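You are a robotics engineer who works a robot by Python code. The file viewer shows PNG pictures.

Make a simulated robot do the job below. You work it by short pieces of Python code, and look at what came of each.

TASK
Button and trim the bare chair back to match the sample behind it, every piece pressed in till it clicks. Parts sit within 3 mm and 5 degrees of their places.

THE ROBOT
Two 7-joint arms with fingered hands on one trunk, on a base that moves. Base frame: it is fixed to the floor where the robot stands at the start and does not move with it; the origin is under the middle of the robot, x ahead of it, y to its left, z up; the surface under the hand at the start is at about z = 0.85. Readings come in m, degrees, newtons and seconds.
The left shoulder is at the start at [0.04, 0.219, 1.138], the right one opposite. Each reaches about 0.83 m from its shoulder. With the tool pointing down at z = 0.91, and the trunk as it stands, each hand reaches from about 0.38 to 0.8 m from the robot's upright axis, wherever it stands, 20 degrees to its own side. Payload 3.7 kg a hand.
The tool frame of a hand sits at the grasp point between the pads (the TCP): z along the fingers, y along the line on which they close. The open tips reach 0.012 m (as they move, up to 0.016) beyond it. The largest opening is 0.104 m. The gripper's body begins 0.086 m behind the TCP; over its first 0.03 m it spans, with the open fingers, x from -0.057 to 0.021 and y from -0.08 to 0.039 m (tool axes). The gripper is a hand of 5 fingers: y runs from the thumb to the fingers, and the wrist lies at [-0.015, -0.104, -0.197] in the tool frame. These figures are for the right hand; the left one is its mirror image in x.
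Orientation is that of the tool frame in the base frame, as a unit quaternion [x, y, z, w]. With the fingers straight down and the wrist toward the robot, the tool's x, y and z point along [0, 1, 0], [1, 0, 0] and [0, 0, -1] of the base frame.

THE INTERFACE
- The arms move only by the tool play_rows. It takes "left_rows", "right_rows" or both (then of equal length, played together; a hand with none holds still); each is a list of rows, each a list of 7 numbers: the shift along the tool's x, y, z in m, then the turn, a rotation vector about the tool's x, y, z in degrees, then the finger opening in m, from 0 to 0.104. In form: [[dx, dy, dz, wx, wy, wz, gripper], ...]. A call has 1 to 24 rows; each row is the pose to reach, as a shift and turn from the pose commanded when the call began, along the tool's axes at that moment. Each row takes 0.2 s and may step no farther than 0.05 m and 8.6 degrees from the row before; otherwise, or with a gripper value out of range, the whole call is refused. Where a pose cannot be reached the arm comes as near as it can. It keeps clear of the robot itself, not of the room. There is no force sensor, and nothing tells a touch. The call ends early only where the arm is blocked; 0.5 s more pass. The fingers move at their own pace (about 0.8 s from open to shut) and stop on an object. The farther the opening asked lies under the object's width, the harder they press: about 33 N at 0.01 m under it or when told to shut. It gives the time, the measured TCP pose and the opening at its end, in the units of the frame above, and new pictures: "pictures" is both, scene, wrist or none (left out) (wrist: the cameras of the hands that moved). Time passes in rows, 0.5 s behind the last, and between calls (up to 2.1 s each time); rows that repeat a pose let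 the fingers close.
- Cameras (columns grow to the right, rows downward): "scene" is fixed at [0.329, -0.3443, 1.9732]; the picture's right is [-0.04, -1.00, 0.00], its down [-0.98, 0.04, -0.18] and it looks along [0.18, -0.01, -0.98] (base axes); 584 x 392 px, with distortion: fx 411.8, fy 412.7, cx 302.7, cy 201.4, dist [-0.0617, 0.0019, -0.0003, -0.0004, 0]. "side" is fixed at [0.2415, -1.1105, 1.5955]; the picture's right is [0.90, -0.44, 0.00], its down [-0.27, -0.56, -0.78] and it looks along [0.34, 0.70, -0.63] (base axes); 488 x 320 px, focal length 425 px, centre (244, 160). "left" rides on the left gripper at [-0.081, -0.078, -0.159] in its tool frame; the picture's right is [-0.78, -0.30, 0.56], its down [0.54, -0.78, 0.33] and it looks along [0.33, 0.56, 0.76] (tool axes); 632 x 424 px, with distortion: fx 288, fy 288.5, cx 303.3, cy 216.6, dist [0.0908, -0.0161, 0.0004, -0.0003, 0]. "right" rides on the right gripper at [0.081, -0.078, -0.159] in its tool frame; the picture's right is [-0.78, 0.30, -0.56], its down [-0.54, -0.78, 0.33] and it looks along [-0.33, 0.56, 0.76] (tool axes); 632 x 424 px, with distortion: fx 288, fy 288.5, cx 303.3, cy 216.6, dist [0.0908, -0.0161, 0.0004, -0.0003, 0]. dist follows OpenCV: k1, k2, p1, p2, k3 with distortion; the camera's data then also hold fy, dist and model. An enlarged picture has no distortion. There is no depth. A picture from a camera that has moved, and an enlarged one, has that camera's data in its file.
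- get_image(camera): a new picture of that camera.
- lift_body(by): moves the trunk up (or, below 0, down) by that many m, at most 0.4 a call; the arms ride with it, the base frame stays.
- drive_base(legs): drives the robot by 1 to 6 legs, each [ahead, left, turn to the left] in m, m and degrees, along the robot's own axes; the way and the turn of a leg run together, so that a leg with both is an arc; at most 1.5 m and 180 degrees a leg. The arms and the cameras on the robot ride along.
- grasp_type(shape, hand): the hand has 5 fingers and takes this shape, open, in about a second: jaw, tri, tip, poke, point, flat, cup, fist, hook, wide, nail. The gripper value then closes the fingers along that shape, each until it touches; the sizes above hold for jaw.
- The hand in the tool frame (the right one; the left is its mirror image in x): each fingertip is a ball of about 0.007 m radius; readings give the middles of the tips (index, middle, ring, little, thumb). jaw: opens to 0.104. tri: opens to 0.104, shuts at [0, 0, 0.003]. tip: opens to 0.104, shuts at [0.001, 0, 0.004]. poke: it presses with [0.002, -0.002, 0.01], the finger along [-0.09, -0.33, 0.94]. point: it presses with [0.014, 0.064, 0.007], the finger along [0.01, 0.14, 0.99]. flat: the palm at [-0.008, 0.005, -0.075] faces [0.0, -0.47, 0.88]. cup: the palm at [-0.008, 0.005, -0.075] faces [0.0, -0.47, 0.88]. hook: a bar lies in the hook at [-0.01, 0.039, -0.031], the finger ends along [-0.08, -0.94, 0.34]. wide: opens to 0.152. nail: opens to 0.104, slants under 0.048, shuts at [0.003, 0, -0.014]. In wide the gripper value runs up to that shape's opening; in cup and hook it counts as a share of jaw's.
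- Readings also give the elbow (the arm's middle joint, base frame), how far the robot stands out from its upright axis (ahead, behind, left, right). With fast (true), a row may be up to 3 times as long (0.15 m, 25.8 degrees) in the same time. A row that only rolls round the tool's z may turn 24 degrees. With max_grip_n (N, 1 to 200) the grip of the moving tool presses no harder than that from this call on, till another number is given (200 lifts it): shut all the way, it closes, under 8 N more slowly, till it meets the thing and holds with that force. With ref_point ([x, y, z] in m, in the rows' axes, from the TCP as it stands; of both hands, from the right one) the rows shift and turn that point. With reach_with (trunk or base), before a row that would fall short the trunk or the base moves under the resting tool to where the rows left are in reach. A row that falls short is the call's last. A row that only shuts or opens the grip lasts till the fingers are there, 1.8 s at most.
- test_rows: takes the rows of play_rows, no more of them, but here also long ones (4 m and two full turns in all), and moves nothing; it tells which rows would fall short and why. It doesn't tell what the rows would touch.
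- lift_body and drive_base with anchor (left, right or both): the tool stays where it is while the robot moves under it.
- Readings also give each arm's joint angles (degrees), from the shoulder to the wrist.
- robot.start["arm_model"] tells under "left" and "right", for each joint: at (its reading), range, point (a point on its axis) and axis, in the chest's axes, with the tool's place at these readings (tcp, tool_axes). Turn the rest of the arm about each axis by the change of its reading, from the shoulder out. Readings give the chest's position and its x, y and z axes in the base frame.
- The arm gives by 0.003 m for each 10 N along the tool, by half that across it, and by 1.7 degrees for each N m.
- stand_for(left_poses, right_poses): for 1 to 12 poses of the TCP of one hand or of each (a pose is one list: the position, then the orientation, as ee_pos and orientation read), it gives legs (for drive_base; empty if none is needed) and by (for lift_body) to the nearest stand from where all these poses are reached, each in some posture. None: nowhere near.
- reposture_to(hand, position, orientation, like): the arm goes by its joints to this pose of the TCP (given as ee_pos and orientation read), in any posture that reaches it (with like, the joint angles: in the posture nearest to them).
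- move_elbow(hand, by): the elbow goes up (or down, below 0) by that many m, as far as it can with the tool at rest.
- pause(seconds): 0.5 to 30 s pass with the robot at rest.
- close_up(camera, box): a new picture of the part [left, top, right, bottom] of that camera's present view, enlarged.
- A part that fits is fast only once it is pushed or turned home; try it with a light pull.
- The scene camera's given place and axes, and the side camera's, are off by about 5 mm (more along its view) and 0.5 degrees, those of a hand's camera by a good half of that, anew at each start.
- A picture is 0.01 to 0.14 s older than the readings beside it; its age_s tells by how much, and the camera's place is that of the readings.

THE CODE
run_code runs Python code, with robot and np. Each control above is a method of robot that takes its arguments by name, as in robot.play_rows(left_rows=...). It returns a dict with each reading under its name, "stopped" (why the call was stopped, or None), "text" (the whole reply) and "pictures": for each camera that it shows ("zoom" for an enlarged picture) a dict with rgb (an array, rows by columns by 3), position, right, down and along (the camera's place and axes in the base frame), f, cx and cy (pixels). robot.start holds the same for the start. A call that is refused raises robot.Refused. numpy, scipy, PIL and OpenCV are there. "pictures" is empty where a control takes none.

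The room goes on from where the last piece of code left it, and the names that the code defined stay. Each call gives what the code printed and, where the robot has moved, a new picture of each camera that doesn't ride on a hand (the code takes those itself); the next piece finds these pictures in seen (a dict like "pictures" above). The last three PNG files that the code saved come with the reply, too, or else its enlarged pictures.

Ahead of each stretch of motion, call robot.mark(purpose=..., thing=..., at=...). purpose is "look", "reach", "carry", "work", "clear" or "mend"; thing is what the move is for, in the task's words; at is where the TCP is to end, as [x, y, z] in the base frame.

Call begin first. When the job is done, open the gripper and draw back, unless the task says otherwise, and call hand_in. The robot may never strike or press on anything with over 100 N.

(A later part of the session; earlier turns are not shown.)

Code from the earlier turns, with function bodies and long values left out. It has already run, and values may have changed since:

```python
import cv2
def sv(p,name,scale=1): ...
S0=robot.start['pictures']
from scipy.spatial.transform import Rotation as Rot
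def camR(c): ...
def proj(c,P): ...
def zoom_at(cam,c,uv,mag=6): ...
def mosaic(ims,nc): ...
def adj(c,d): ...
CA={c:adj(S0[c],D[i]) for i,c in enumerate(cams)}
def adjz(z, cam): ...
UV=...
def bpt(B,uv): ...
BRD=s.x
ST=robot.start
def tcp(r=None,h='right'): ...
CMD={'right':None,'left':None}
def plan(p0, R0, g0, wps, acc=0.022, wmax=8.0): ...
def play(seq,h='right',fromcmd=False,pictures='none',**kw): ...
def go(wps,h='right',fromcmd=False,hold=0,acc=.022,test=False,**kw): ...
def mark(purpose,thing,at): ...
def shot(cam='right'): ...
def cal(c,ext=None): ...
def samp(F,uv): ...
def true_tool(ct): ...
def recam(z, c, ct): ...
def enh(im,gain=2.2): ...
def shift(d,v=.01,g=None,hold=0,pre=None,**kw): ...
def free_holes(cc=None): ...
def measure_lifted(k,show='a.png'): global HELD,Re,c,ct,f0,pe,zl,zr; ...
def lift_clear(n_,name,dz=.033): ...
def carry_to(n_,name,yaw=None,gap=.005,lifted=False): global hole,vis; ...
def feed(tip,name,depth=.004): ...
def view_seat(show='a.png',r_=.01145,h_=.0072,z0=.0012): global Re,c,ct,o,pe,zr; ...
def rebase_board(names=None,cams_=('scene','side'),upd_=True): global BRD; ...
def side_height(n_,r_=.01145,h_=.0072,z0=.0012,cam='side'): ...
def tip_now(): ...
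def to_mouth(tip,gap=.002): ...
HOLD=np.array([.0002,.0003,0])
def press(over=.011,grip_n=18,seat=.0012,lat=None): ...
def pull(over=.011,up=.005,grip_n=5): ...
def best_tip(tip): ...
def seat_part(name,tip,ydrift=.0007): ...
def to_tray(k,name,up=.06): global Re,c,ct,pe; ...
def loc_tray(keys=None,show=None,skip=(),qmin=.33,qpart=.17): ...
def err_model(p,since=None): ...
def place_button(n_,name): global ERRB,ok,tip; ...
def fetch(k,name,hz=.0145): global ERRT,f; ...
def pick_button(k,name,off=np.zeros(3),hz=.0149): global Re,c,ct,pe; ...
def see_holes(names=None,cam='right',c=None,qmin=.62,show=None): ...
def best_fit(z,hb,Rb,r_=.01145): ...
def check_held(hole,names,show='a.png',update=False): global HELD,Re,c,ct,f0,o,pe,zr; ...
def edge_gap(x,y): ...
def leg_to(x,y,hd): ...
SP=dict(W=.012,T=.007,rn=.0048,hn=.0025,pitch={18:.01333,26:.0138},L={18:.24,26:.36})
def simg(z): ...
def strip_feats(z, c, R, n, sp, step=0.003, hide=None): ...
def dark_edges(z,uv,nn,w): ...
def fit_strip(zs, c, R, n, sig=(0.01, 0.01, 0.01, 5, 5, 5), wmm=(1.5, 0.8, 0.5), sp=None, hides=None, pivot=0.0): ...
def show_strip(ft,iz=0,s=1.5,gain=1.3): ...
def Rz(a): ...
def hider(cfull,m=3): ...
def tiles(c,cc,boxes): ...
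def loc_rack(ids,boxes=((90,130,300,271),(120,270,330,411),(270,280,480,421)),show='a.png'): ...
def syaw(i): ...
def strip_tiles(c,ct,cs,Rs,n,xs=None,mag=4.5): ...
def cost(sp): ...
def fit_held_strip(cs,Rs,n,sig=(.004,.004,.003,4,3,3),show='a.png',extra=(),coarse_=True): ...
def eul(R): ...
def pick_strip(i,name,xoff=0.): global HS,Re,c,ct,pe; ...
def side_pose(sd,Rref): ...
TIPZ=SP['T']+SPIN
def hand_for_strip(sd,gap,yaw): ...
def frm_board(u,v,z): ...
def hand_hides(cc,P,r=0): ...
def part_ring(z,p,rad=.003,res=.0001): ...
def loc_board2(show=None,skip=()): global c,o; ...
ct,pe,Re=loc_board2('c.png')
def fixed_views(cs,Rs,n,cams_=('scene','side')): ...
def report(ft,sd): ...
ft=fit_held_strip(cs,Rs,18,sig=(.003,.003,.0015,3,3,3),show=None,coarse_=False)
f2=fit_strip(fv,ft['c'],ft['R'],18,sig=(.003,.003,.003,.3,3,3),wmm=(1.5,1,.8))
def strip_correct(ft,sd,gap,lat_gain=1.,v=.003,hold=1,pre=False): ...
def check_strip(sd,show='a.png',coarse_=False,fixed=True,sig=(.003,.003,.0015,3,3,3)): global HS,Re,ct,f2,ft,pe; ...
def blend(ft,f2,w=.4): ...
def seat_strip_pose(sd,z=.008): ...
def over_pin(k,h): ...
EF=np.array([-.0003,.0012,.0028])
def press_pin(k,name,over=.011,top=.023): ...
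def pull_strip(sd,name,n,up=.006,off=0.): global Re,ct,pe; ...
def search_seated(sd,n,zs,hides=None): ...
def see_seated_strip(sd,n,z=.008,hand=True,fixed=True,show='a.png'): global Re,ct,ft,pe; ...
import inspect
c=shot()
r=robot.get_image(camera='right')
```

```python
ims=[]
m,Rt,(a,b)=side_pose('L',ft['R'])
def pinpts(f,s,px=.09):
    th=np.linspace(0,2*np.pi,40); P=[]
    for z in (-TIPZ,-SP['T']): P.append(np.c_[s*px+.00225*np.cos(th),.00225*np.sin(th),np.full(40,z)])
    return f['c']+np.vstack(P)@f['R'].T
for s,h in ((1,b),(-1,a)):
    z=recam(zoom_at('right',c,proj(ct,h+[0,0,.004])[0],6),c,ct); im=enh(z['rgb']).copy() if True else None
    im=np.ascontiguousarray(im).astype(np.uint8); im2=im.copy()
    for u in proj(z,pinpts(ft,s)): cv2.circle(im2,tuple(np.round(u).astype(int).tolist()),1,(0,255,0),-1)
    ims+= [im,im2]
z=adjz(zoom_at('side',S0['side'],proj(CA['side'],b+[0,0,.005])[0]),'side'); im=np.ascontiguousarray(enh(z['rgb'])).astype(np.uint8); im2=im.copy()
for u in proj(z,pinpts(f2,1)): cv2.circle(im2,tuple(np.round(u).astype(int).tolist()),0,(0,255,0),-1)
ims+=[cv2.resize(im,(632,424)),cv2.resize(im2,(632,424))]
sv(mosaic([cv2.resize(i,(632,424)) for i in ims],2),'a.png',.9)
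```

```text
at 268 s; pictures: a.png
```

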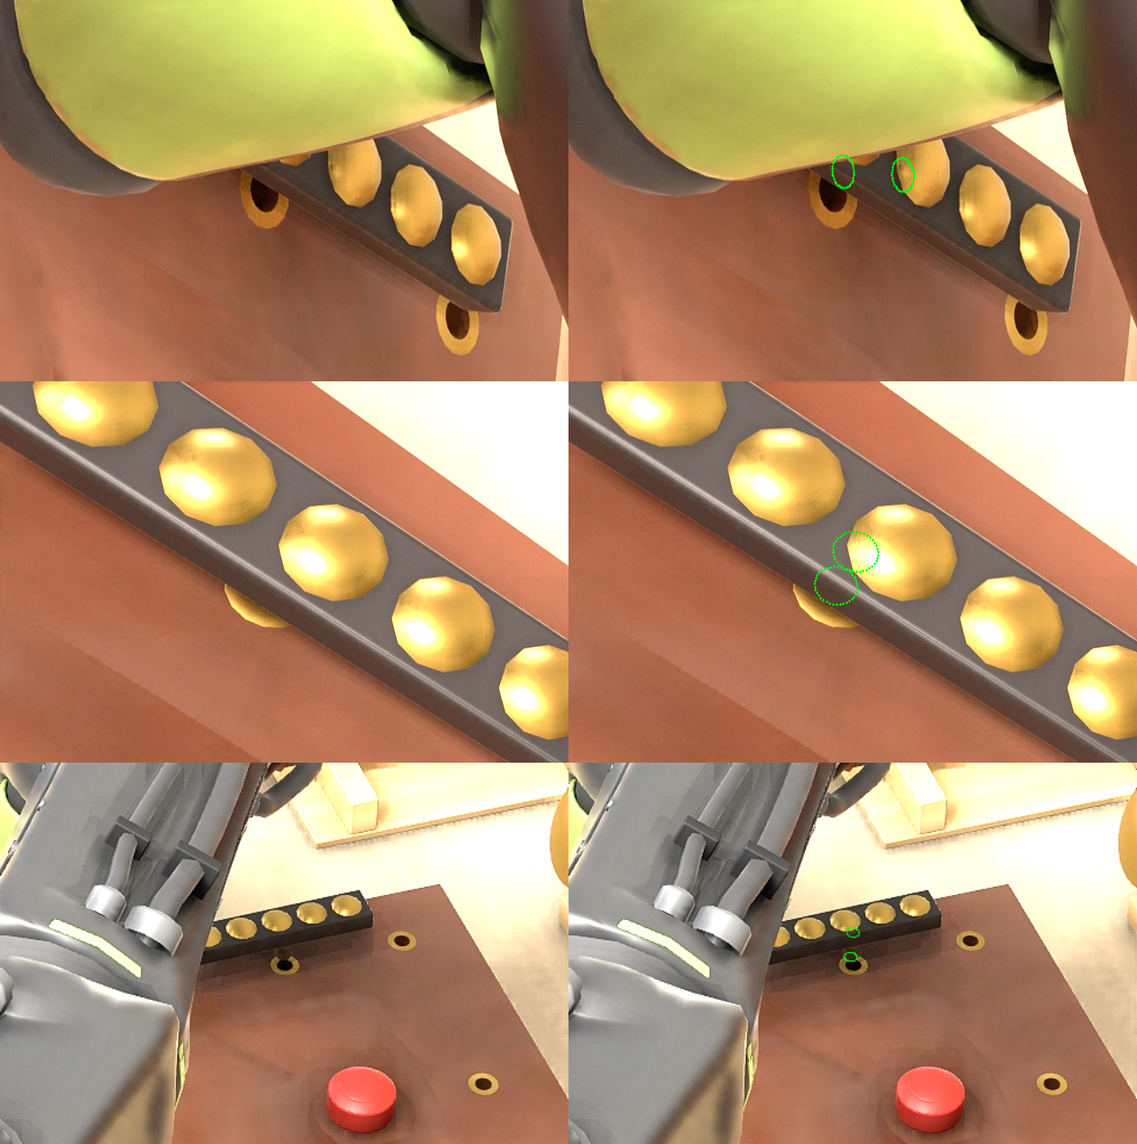

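```python
def setroll(f,roll,sd):
    m,Rt,_=side_pose(sd,f['R']); rv=Rot.from_matrix(Rt.T@f['R']).as_rotvec(); rv[0]=np.radians(roll); g=dict(f); g['R']=Rt@Rot.from_rotvec(rv).as_matrix(); return g
g_=setroll(blend(ft,f2),2.,'L'); HS['R']=Re.T@setroll(ft,2.,'L')['R']
strip_correct(g_,'L',.0017,hold=1)
check_strip('L',sig=(.003,.003,.0015,.5,3,3)); print(ST['right_fingertips'])
```

```text
t 268.9
loc ['CFL', 'CNL', 'LF', 'LN', 'B31', 'B51'] rms 0.32 camcorr [-0.6 -1.7  0.1] err [-0.35  1.49  2.08] [0.07 0.3  0.35]
moved in hand [-0.03  0.17 -0.19] [ 0.14 -0.05  0.16]
 q 0.69 rms 0.51 rpy [2.26 0.34 0.22] tips-holes (along,across,up) [[0.2, -0.04, 1.87], [0.2, 0.66, 0.8]]
 q 0.42 rms 0.75 rpy [2.26 0.29 0.2 ] tips-holes (along,across,up) [[0.81, 0.02, 1.33], [0.8, 0.64, 0.42]]
[[0.0087, 0.0116, 0.0046], [-0.0088, 0.0102, 0.0036], [-0.025, -0.0041, -0.0657], [-0.0365, -0.0058, -0.0703], [-0.0012, -0.0137, 0.0044]]
at 269 s; pictures: scene, side, c.png, a.png, b.png
```

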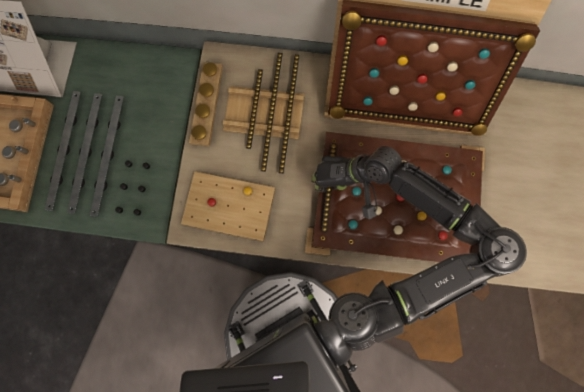

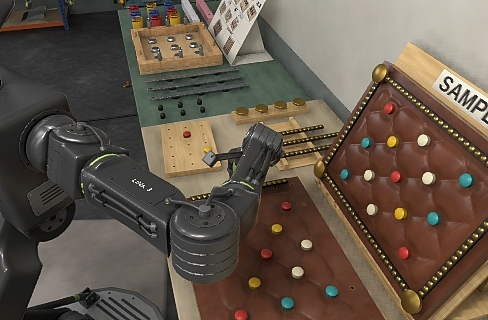

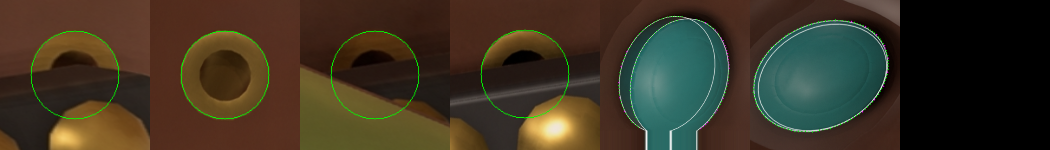

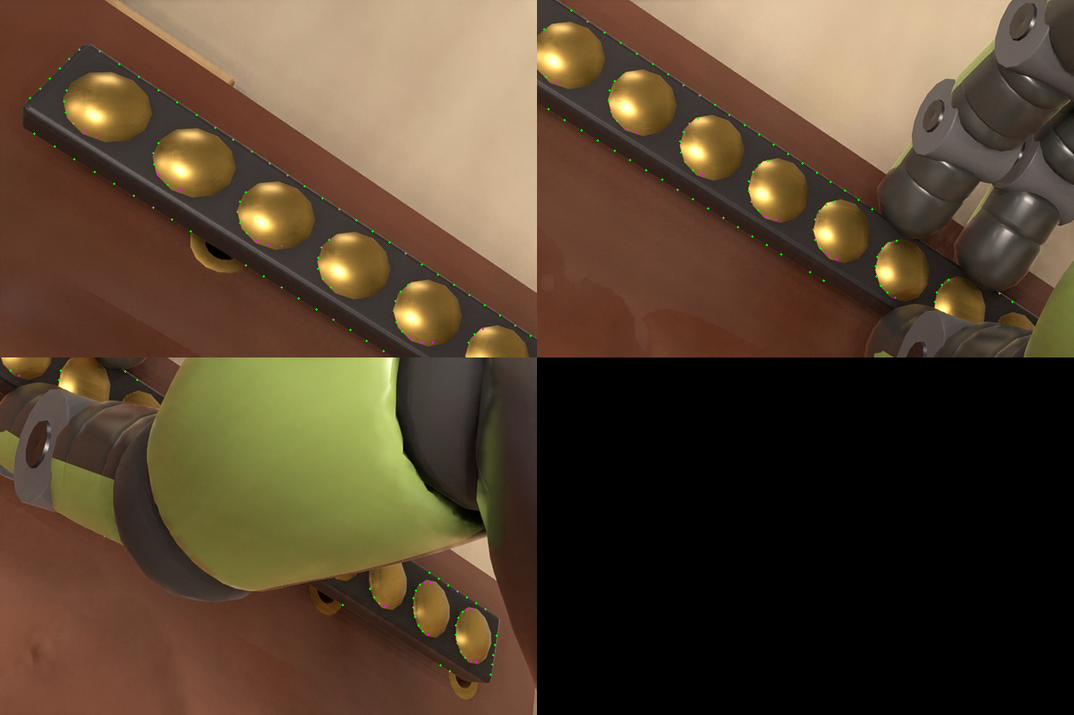

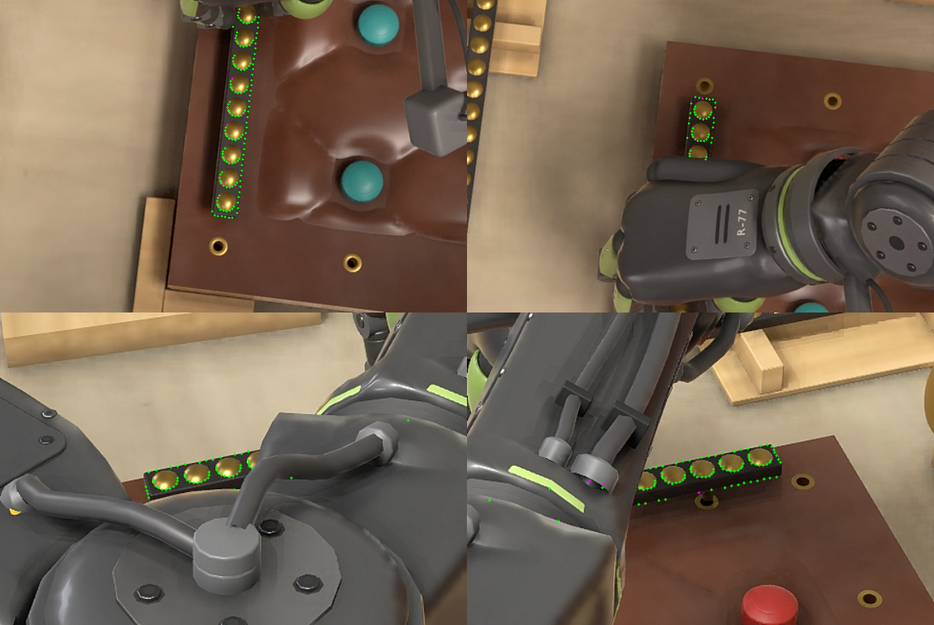

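```python
m,Rt,_=side_pose('L',ft['R'])
d=Rt@np.array([-.0003,-.0002,0])+[0,0,-.0115]
mark('carry','short trim strip, left side',pe+d)
r=shift(d,v=.003,hold=1); print(r['time_s'])
check_strip('L',sig=(.003,.003,.0015,.5,3,3)); print('tcp over board',(pe[2]-BRD[2])*1000)
```

```text
270.1
loc ['CFL', 'CNL', 'B31', 'B51'] rms 0.17 camcorr [-1.  0. -0.] err [-0.91  1.33  2.81] [0.14 0.34 0.32]
moved in hand [0.01 0.03 0.01] [0.12 0.09 0.02]
 q 0.68 rms 0.50 rpy [2.44 0.49 0.22] tips-holes (along,across,up) [[-0.66, -0.38, -8.65], [-0.67, 0.31, -10.18]]
 q 0.33 rms 0.72 rpy [2.44 0.48 0.15] tips-holes (along,across,up) [[-0.18, 0.03, -9.18], [-0.19, 0.5, -10.67]]
tcp over board 18.33283977130362
at 270 s; pictures: scene, side, c.png, a.png, b.png
```

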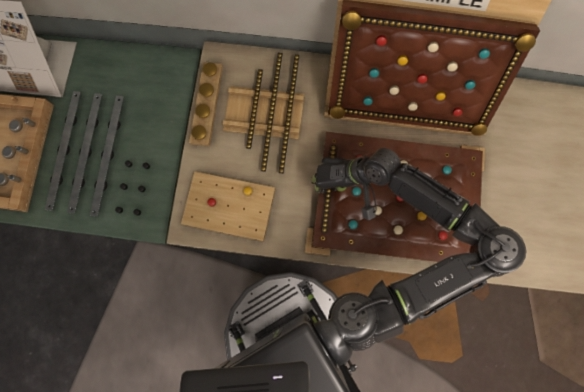

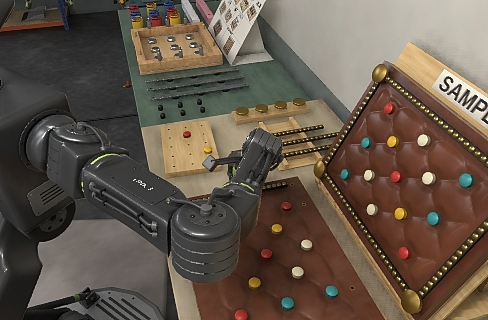

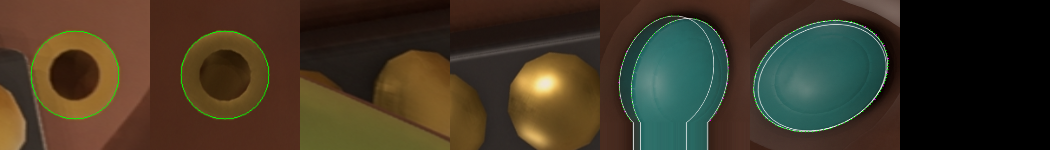

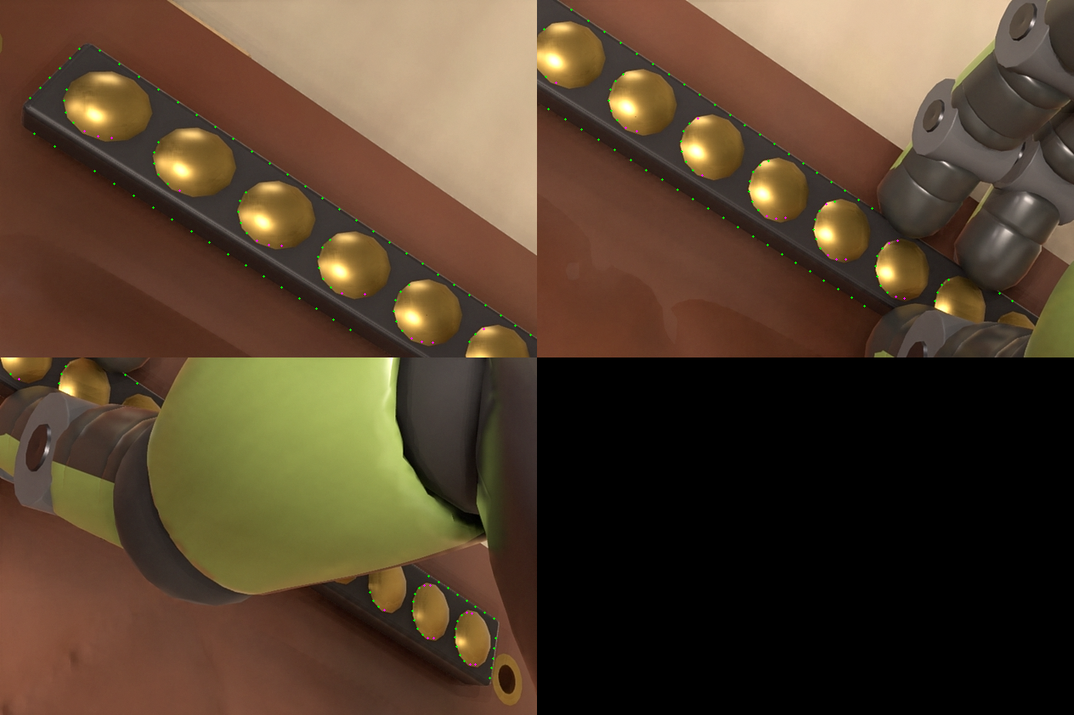

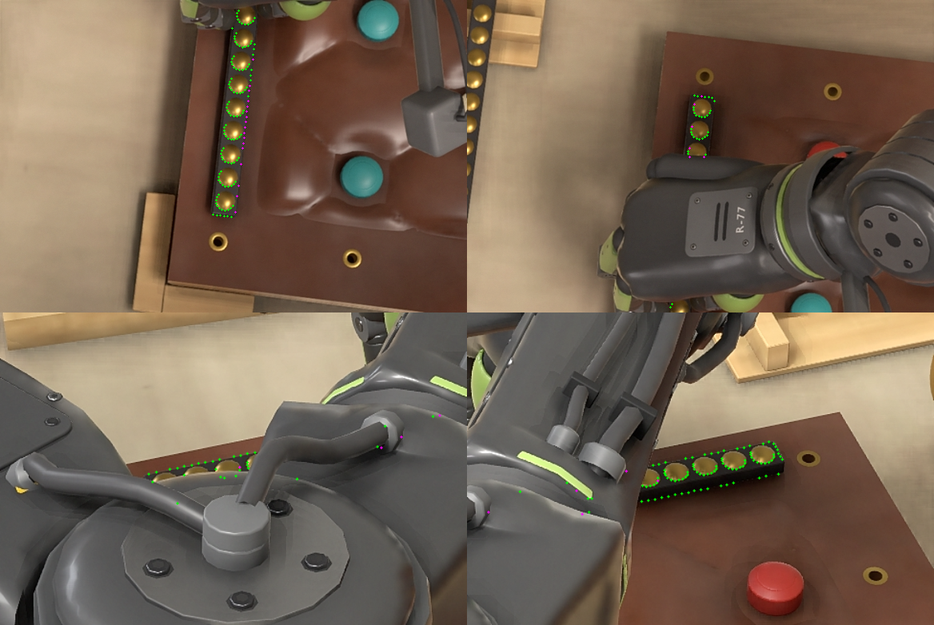

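```python
def release_strip(k,name,g=.024):
    p,R=CMD['right']; mark('work',name,bpt(BRD,UV[k])+[0,0,.032])
    up=p.copy(); up[2]=BRD[2]+.041-EF[2]
    seq=[(p,R,g)]*2+plan(p,R,g,[dict(p=up,v=.014,b=.007),dict(p=over_pin(k,.041),g=0.,v=.04,b=.006),dict(p=over_pin(k,.032),v=.008)])
    seq+=[seq[-1]]
    r=play(seq,fromcmd=True,max_grip_n=15); print('t',r['time_s'],r['right_fingertips']); return r
EF=np.array([-.0006,.0013,.0026])
release_strip('LN','short trim strip, left side: press over near pin')
e=see_seated_strip('L',18); print((pe-bpt(BRD,UV['LN']))*1000)
```

```text
t 272.8 [[0.008, 0.0015, 0.0038], [-0.0089, 0.0042, 0.0037], [-0.0251, -0.0067, -0.0566], [-0.0357, -0.0081, -0.0624], [-0.0011, -0.0044, 0.0039]]
loc ['CNL', 'NL', 'B51'] rms 0.42 camcorr [ 0.7 -0.1 -0.2] err [-3.22  0.38  3.4 ] [ 0.04  0.17 -0.09]
  hand q 0.59 rms 0.57 top at pins (along,across,height) [[-0.55, -0.29, 7.75], [-0.55, -0.17, 8.69]] roll 0.16
  fixed q 0.53 rms 0.66 top at pins (along,across,height) [[-0.06, -0.14, 7.42], [-0.06, -0.23, 8.09]] roll 0.16
[-2.75926647 -1.90592966 32.79983729]
at 276 s; pictures: scene, side, c.png, a.png, b.png
```

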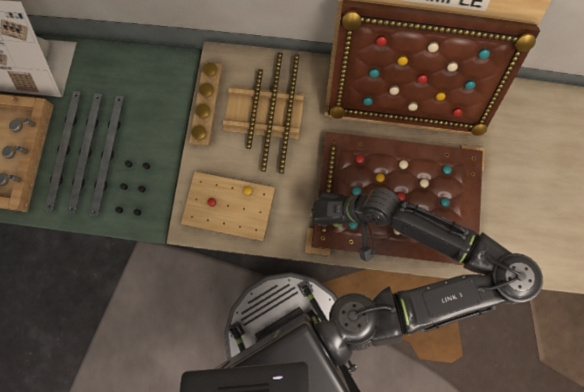

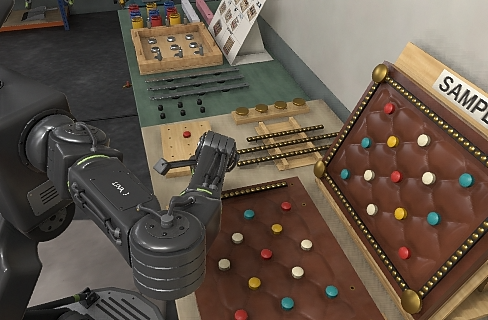

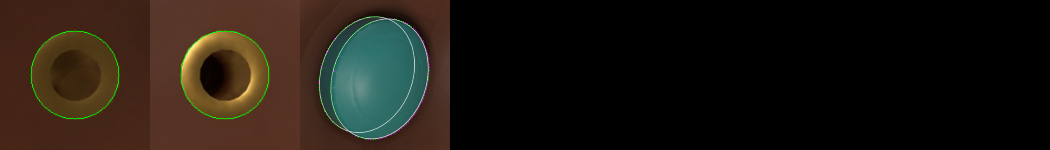

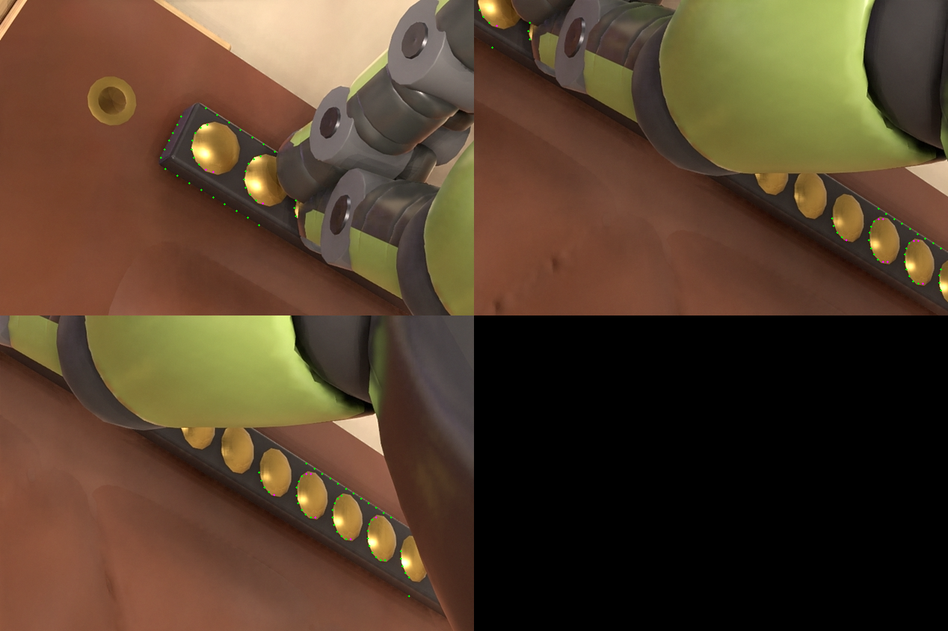

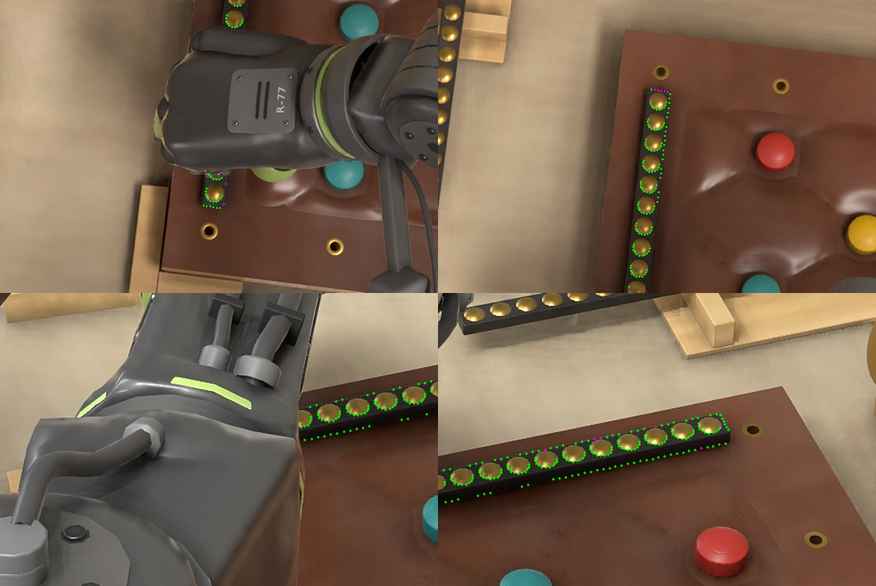

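```python
def press_here(k,name,over=.013,top=.023):
    p,R=CMD['right']; tgt=bpt(BRD,UV[k])-Re@np.array([0,.001,0]); e=tgt-pe; e[2]=0; h=pe[2]-BRD[2]
    mark('work',name,tgt+[0,0,top])
    r=go([dict(p=p+e+[0,0,top+.003-h],v=.006,b=.001),dict(p=p+e+[0,0,top-over-h],v=.004)],fromcmd=True,hold=2); print('pressed',k,r['time_s'],r['right_fingertips']); return r
press_here('LN','short trim strip, left side: press over near pin')
e=see_seated_strip('L',18,z=.0075); print('tcp',(pe-bpt(BRD,UV['LN']))*1000,'overdrive',(pe-CMD['right'][0]-EF)*1000)
```

```text
pressed LN 278.0 [[0.0071, -0.0011, 0.0022], [-0.0088, 0.0022, 0.0013], [-0.0258, -0.0061, -0.0614], [-0.0355, -0.0067, -0.0672], [-0.0021, -0.0071, 0.0035]]
loc ['CNL', 'NL'] rms 0.06 camcorr [-0.2  0.  -0.3] err [-1.96  2.76 15.49] [ 0.33 -0.51 -0.32]
  hand q 0.63 rms 0.54 top at pins (along,across,height) [[-0.57, -0.07, 6.89], [-0.57, -0.03, 7.53]] roll 0.28
  fixed q 0.54 rms 0.65 top at pins (along,across,height) [[0.14, 0.26, 6.17], [0.13, -0.1, 7.15]] roll 0.28
tcp [ 1.11473791  1.38087107 22.08488628] overdrive [-1.36374694  1.45512268 12.88777911]
at 278 s; pictures: scene, side, c.png, a.png, b.png
```

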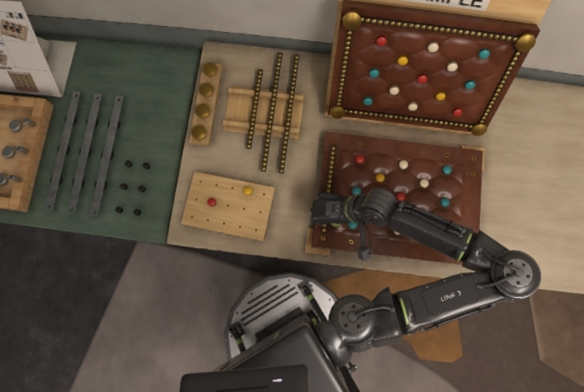

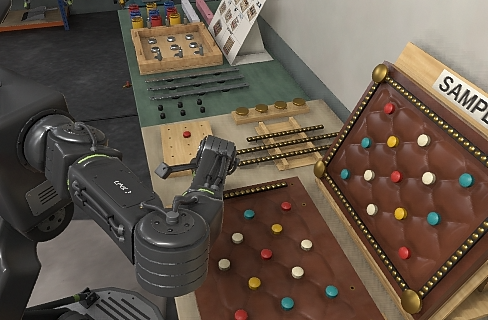

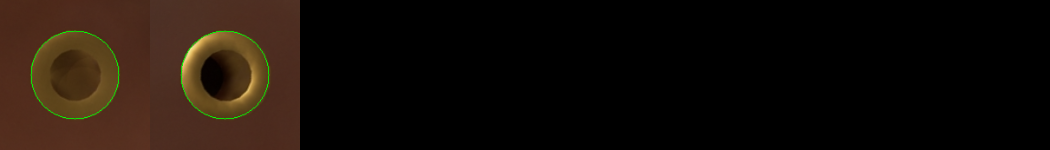

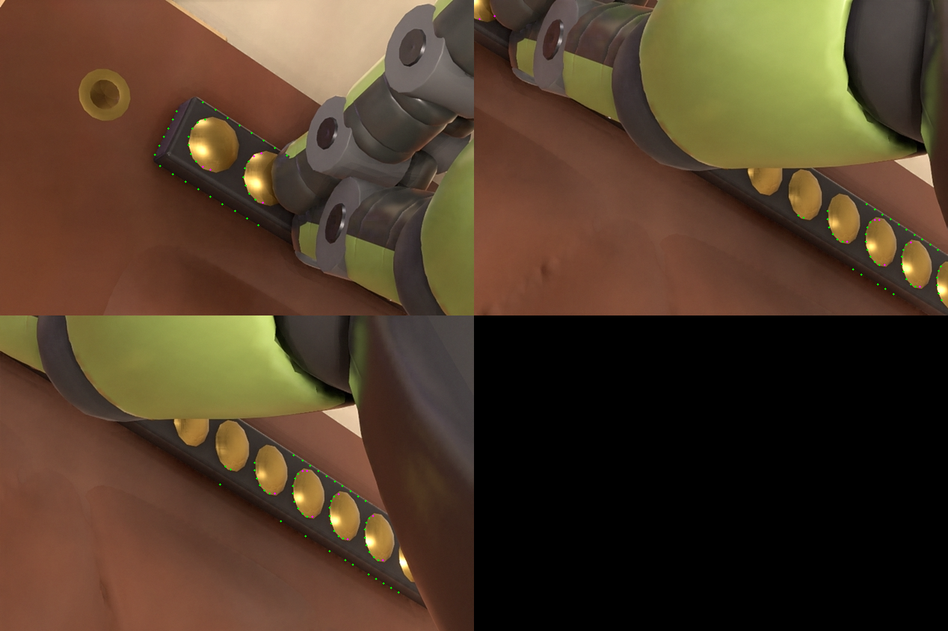

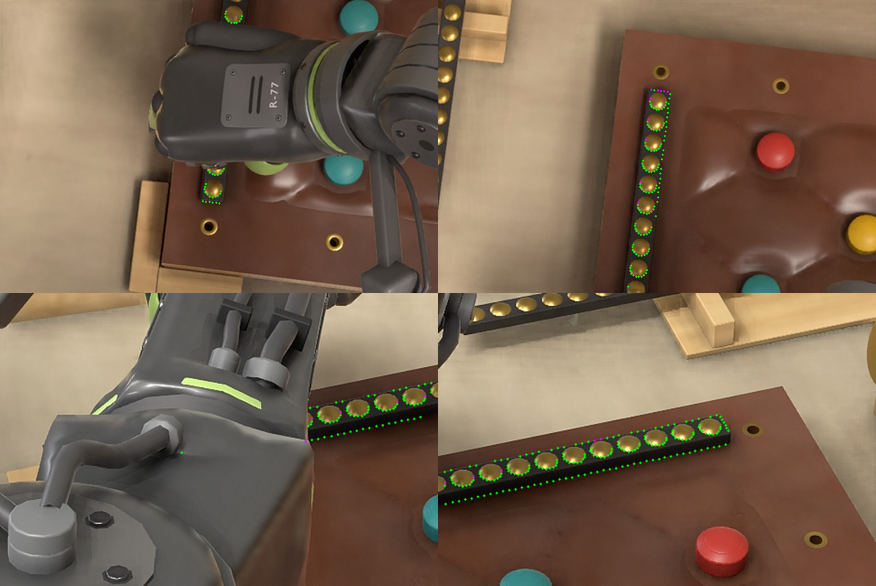

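```python
def hover_pin(k,name,h=.031):
    p,R=CMD['right']; up=p.copy(); up[2]=BRD[2]+.040-EF[2]
    mark('work',name,bpt(BRD,UV[k])+[0,0,h])
    wps=[dict(p=up,v=.014,b=.007),dict(p=over_pin(k,.040),v=.045,b=.008),dict(p=over_pin(k,h),v=.008)]
    t=go(wps,fromcmd=True,test=True)['text']
    if not t.startswith('every'): print(t); raise RuntimeError('reach')
    r=go(wps,fromcmd=True,hold=1); print('over',k,r['time_s'],r['right_joint angles'])
hover_pin('LF','short trim strip, left side: press over far pin')
e=see_seated_strip('L',18,z=.0075); print('tcp',(pe-bpt(BRD,UV['LF']))*1000)
```

```text
over LF 280.3 [69.1, 89.1, -72.9, 99.7, 116.5, -59.8, -51.2]
Traceback (most recent call last):
  File "code129", line 10, in <module>
    e=see_seated_strip('L',18,z=.0075); print('tcp',(pe-bpt(BRD,UV['LF']))*1000)
  File "code116", line 18, in see_seated_strip
    ct,pe,Re=loc_board2('c.png',skip=SIDE[sd]); zs=strip_tiles(c,ct,cs,Rt,n); hides=[hider(ct,4)]*len(zs); c0,R0_=search_seated(sd,n,zs,hides)
             ~~~~~~~~~~^^^^^^^^^^^^^^^^^^^^^^^
  File "code108", line 37, in loc_board2
    ks=list(o); P=np.array([bpt(BRD,UV[k]) for k in ks]); nn=np.array([o[k] for k in ks]); sg=np.array([sig[k] for k in ks])/((P-cc['position'])@camR(cc))[:,2]
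                                                                                                                               ~^~~~~~~~~~~~~~~
ValueError: operands could not be broadcast together with shapes (0,) (3,)
at 281 s; pictures: scene, side, 1964_zoom.png
```

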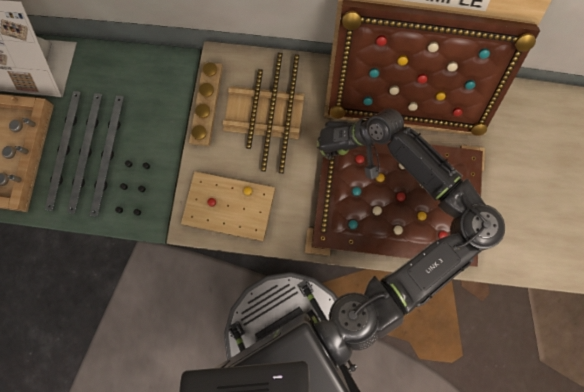

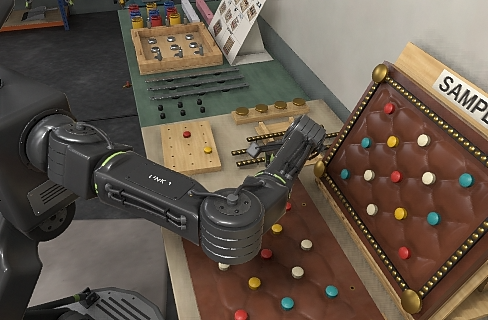

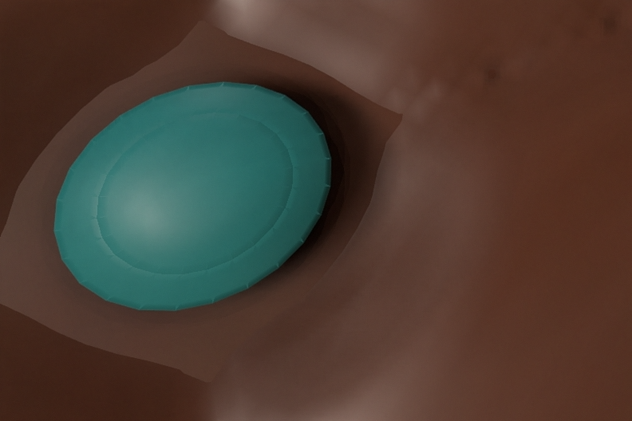

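```python
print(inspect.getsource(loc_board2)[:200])
c=shot(); cc=adj(cal(c),np.array([0,.001,.002,0,0,0])); im=np.ascontiguousarray(c['rgb']).astype(np.uint8).copy()
for k in UV:
    p=bpt(BRD,UV[k]); q=(p-cc['position'])@camR(cc)
    if q[2]>.05 and np.hypot(q[0],q[1])/q[2]<1.5:
        u=proj(cc,p)[0]; cv2.circle(im,tuple(np.round(u).astype(int).tolist()),2,(0,255,0),-1); cv2.putText(im,k,tuple(np.round(u).astype(int).tolist()),0,.4,(255,255,0))
sv(im,'a.png',1.6)
e=see_seated_strip('L',18,z=.0075,hand=False)
print((tcp()[0]-bpt(BRD,UV['LF']))*1000)
```

```text
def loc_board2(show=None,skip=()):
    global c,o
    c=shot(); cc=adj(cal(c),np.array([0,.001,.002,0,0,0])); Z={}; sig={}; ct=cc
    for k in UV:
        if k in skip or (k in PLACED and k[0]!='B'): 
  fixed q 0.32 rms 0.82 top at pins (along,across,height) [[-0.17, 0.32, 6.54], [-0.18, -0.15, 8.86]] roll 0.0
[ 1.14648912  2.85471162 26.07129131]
at 284 s; pictures: a.png, b.png
```

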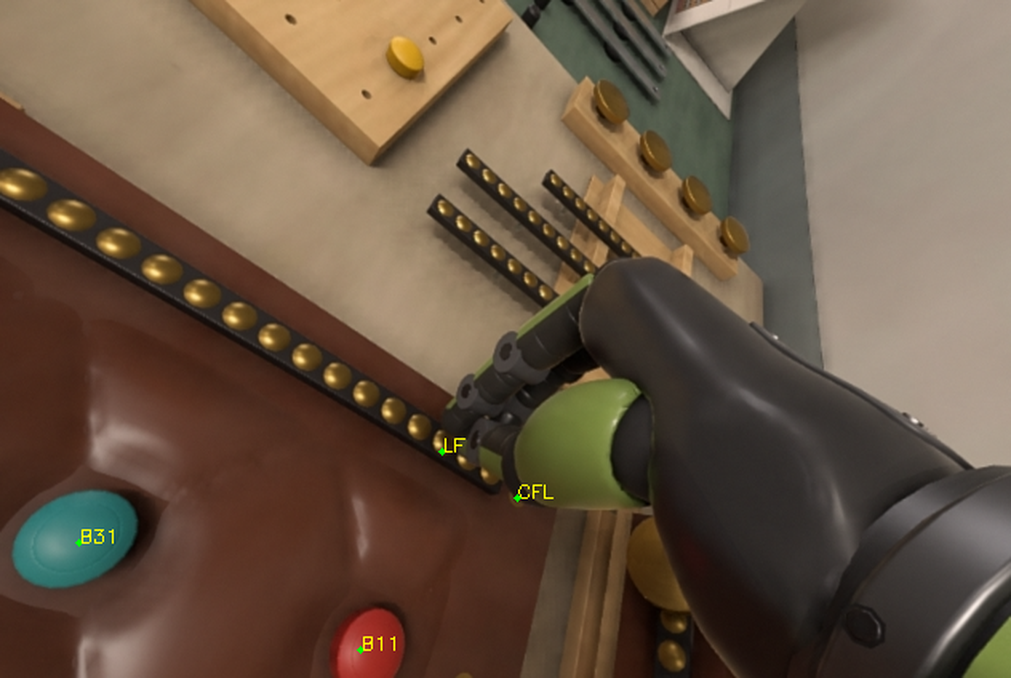

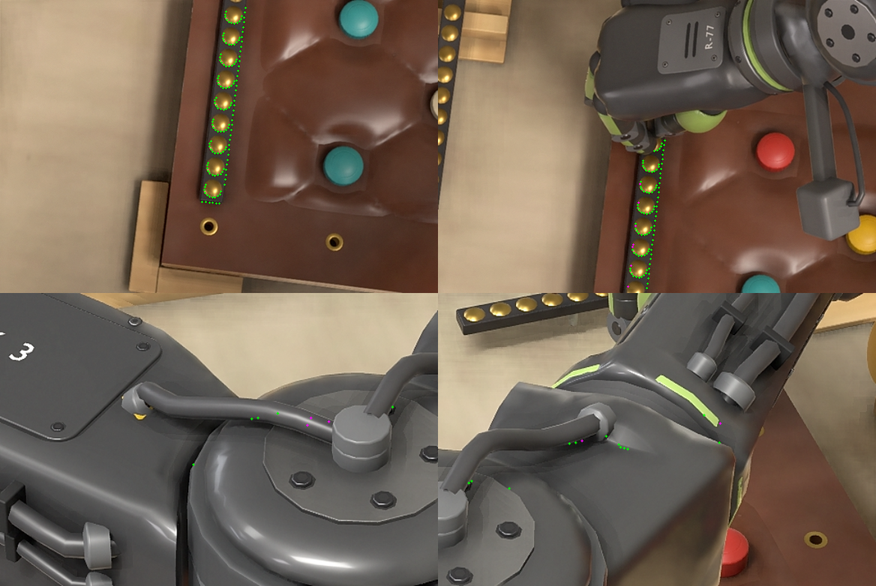

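```python
def loc_strip(sd,n,z=.0075,show='a.png'):
    # hand pose from the seated strip alone
    global c,ct,pe,Re
    c=shot(); cc=adj(cal(c),np.array([0,.001,.002,0,0,0])); pe,Re=true_tool(cc); ct=cc
    m,Rt,_=side_pose(sd,Re@HS['R']); cs=m+[0,0,z]
    zs=strip_tiles(c,cc,cs,Rt,n); hd=hider(cc,4); hides=[hd]*len(zs)
    fe=[(z_,P,nn) for z_ in zs for P,K,uv,nn in [strip_feats(z_,cs,Rt,n,SP,hide=hd)] if len(P)>3]
    def score(x):
        s_=0
        for z_,P,nn in fe:
            uv=proj(z_,cs+Rt@x+P@Rt.T); s_+=np.clip(samp(simg(z_),(uv+4*nn)[None])-samp(simg(z_),(uv-4*nn)[None]),-.8,.8).sum()
        return s_
    g=[np.array([dx,dy,dz]) for dx in np.arange(-.003,.0031,.001) for dy in np.arange(-.003,.0031,.0005) for dz in np.arange(-.003,.0031,.001)]; x=max(g,key=score)
    f=fit_strip(zs,cs+Rt@x,Rt,n,sig=(.003,.003,.002,.3,.4,.4),wmm=(1.2,.8,.5,.4),hides=hides)
    if show: sv(mosaic([cv2.resize(show_strip(f,j,1.),(632,421)) for j in range(min(4,len(f['dat'])))],2),show,.75)
    # strip point nearest the hand
    s_=(pe-f['c'])@f['R'][:,0]; d=(f['c']+f['R'][:,0]*s_)-(cs+Rt[:,0]*s_); pe=pe-d
    print('strip-loc q %.2f rms %.2f'%(f['q'],f['rms']),'shift',(d*1000).round(2),'rpy',eul(Rt.T@f['R']),'err',((pe-CMD['right'][0])*1000).round(2)); return f
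f=loc_strip('L',18); print((pe-bpt(BRD,UV['LF']))*1000)
```

```text
strip-loc q 0.67 rms 0.53 shift [0.36 0.39 0.06] rpy [ 0.04  0.06 -0.28] err [-0.22  5.33  0.52]
[ 0.23751337  3.03837838 28.92095459]
at 286 s; pictures: a.png
```

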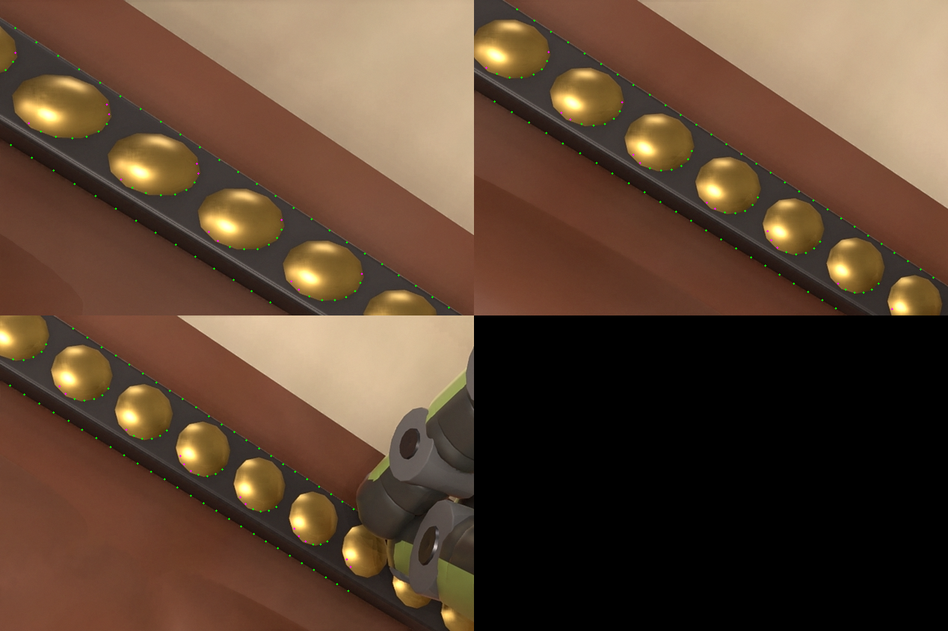

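```python
press_here('LF','short trim strip, left side: press over far pin')
f=loc_strip('L',18,z=.007); print('tcp',(pe-bpt(BRD,UV['LF']))*1000)
```

```text
pressed LF 288.3 [[0.0075, -0.0005, 0.0034], [-0.0092, 0.0041, 0.0038], [-0.0252, -0.0057, -0.0597], [-0.036, -0.0081, -0.0655], [-0.0009, -0.0037, 0.0034]]
strip-loc q 0.63 rms 0.50 shift [-0.1   1.09 -0.04] rpy [ 0.09  0.17 -0.16] err [ 0.14  5.06 14.21]
tcp [ 0.22043929 -1.26277231 23.68562947]
at 288 s; pictures: scene, side, a.png
```

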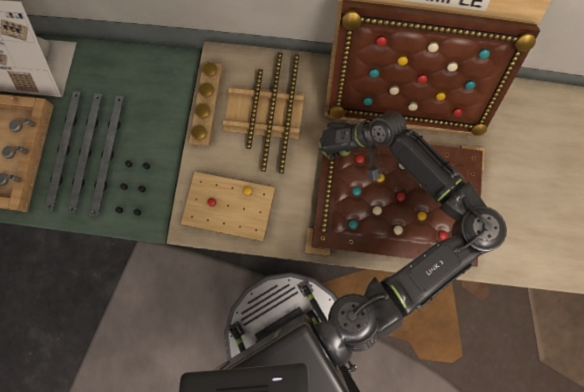

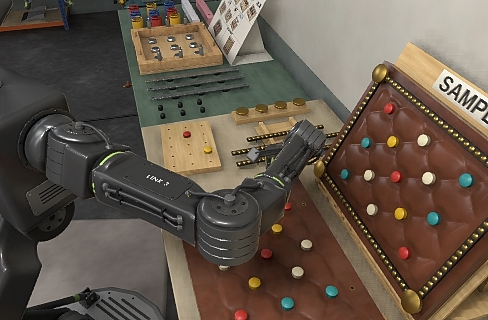

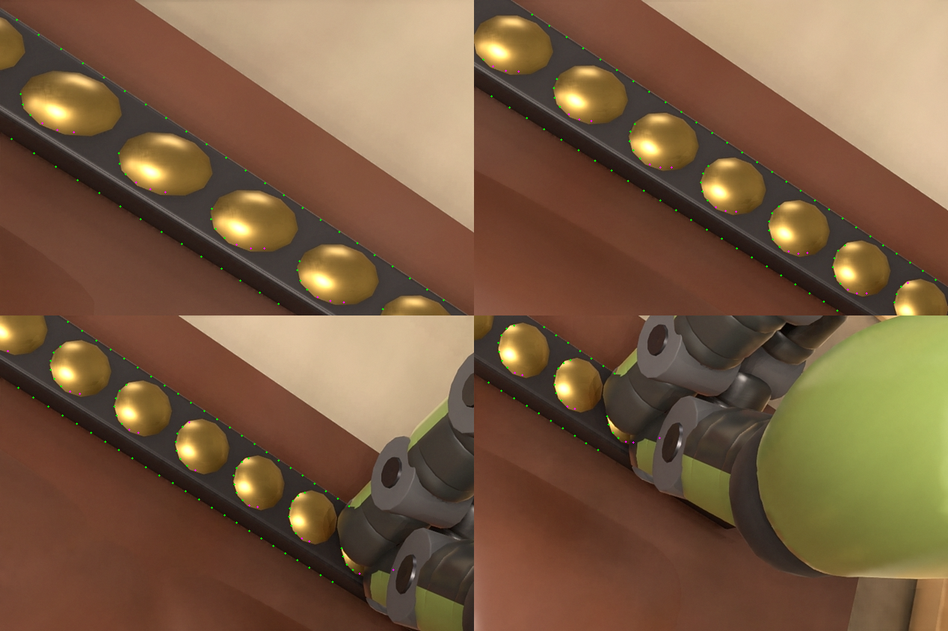

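```python
def hover_mid(sd,name,off=0.,h=.023):
    p,R=CMD['right']; m,Rt,_=side_pose(sd,R@HS['R']); m=m+Rt@[off,0,0]; at=lambda h: m+[0,0,h]-R@HOLD-EF
    top=p.copy(); top[2]=BRD[2]+.040-EF[2]
    mark('work',name+', light pull',m+[0,0,.021])
    wps=[dict(p=top,v=.012,b=.007),dict(p=at(.040),g=.025,v=.045,b=.01),dict(p=at(h),v=.008)]
    r=go(wps,fromcmd=True,hold=1); print('t',r['time_s']); return m
mm=hover_mid('L','short trim strip, left side')
e=see_seated_strip('L',18,z=.0075); print('tcp',(pe-mm)*1000)
```

```text
t 290.2
loc ['CFL', 'CNL', 'B31', 'B51'] rms 0.27 camcorr [-1.9  0.2  0. ] err [-1.39  0.54  3.42] [0.02 0.05 0.07]
  hand q 0.74 rms 0.50 top at pins (along,across,height) [[-0.39, -0.02, 7.41], [-0.39, -0.5, 7.39]] roll 1.12
  fixed q 0.34 rms 0.81 top at pins (along,across,height) [[0.03, 0.1, 6.33], [0.03, -0.39, 6.91]] roll 1.12
tcp [-0.63635814 -1.08722609 23.8209139 ]
at 290 s; pictures: scene, side, c.png, a.png, b.png
```

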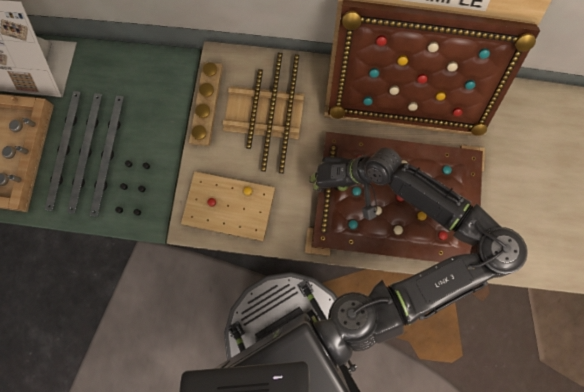

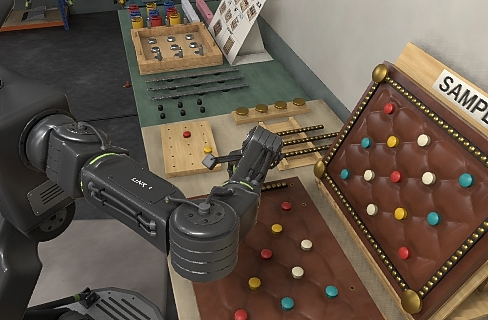

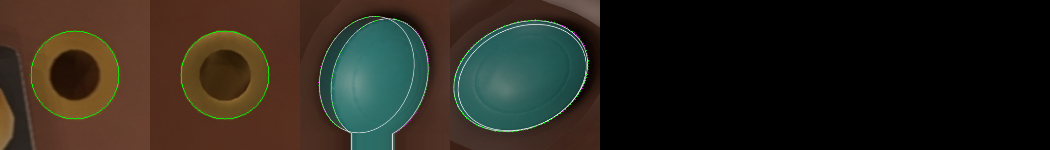

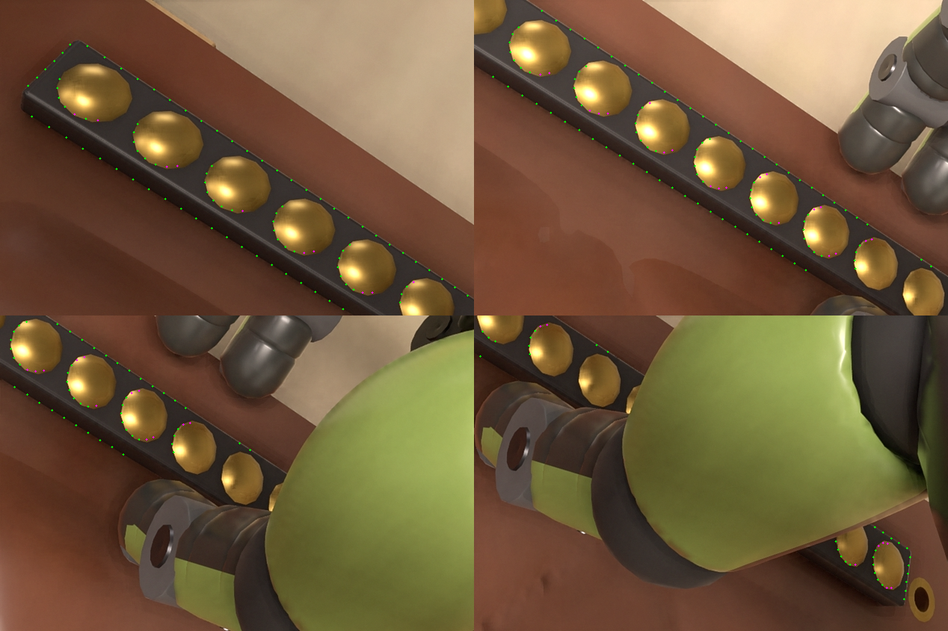

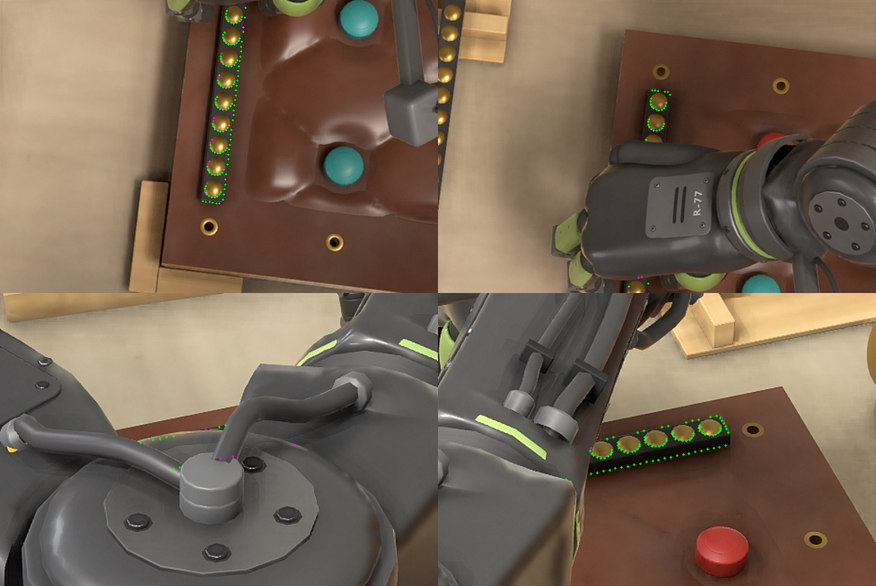

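```python
def pull_here(sd,n,m,N=3,up=.005,h=.0153):
    p,R=CMD['right']; e=m+[0,0,h]-Re@np.array([0,-.0007,0])-pe
    r=go([dict(p=p+e*[1,1,.5],v=.005,b=.002),dict(p=p+e,g=.021,v=.003)],fromcmd=True,hold=0); p,R=CMD['right']
    r=play([(p,R,0.)]*2,fromcmd=True,max_grip_n=N); print('gripped',r['time_s'],[r['right_fingertips'][i] for i in (0,1,4)])
    e0=see_seated_strip(sd,n,z=.0074,fixed=False,show=None); z0=pe[2]; print('tcp over board',round((pe[2]-BRD[2])*1000,1))
    r=shift([0,0,up],v=.002,hold=1); print('pulled',r['time_s'],[r['right_fingertips'][i] for i in (0,1,4)])
    e=see_seated_strip(sd,n,z=.0074); print('tcp over board',round((pe[2]-BRD[2])*1000,1),'rose',round((pe[2]-z0)*1000,1)); return e
e=pull_here('L',18,mm)
```

```text
gripped 292.1 [[0.0081, 0.0129, 0.0039], [-0.0095, 0.0126, 0.0034], [0.0001, -0.0139, 0.0023]]
loc ['CFL', 'CNL', 'B51'] rms 0.09 camcorr [-0.1 -2.   0.5] err [-1.74 -0.02  3.21] [-0.1   0.09  0.12]
  hand q 0.75 rms 0.54 top at pins (along,across,height) [[-0.39, -0.03, 7.4], [-0.39, -0.5, 7.41]] roll 1.24
tcp over board 15.1
pulled 293.0 [[0.0079, 0.0126, 0.0038], [-0.0095, 0.0126, 0.0034], [-0.0001, -0.0129, 0.0013]]
loc ['CFL', 'CNL', 'B51'] rms 0.09 camcorr [-0.1 -0.8  0.5] err [-1.56  0.7   3.43] [-0.01  0.01  0.12]
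  hand q 0.74 rms 0.52 top at pins (along,across,height) [[-0.33, 0.0, 7.48], [-0.33, -0.47, 7.65]] roll 1.13
  fixed q 0.34 rms 0.78 top at pins (along,across,height) [[0.04, 0.2, 5.95], [0.03, -0.28, 6.8]] roll 1.13
tcp over board 20.3 rose 5.2
at 296 s; pictures: scene, side, c.png, a.png, b.png
```

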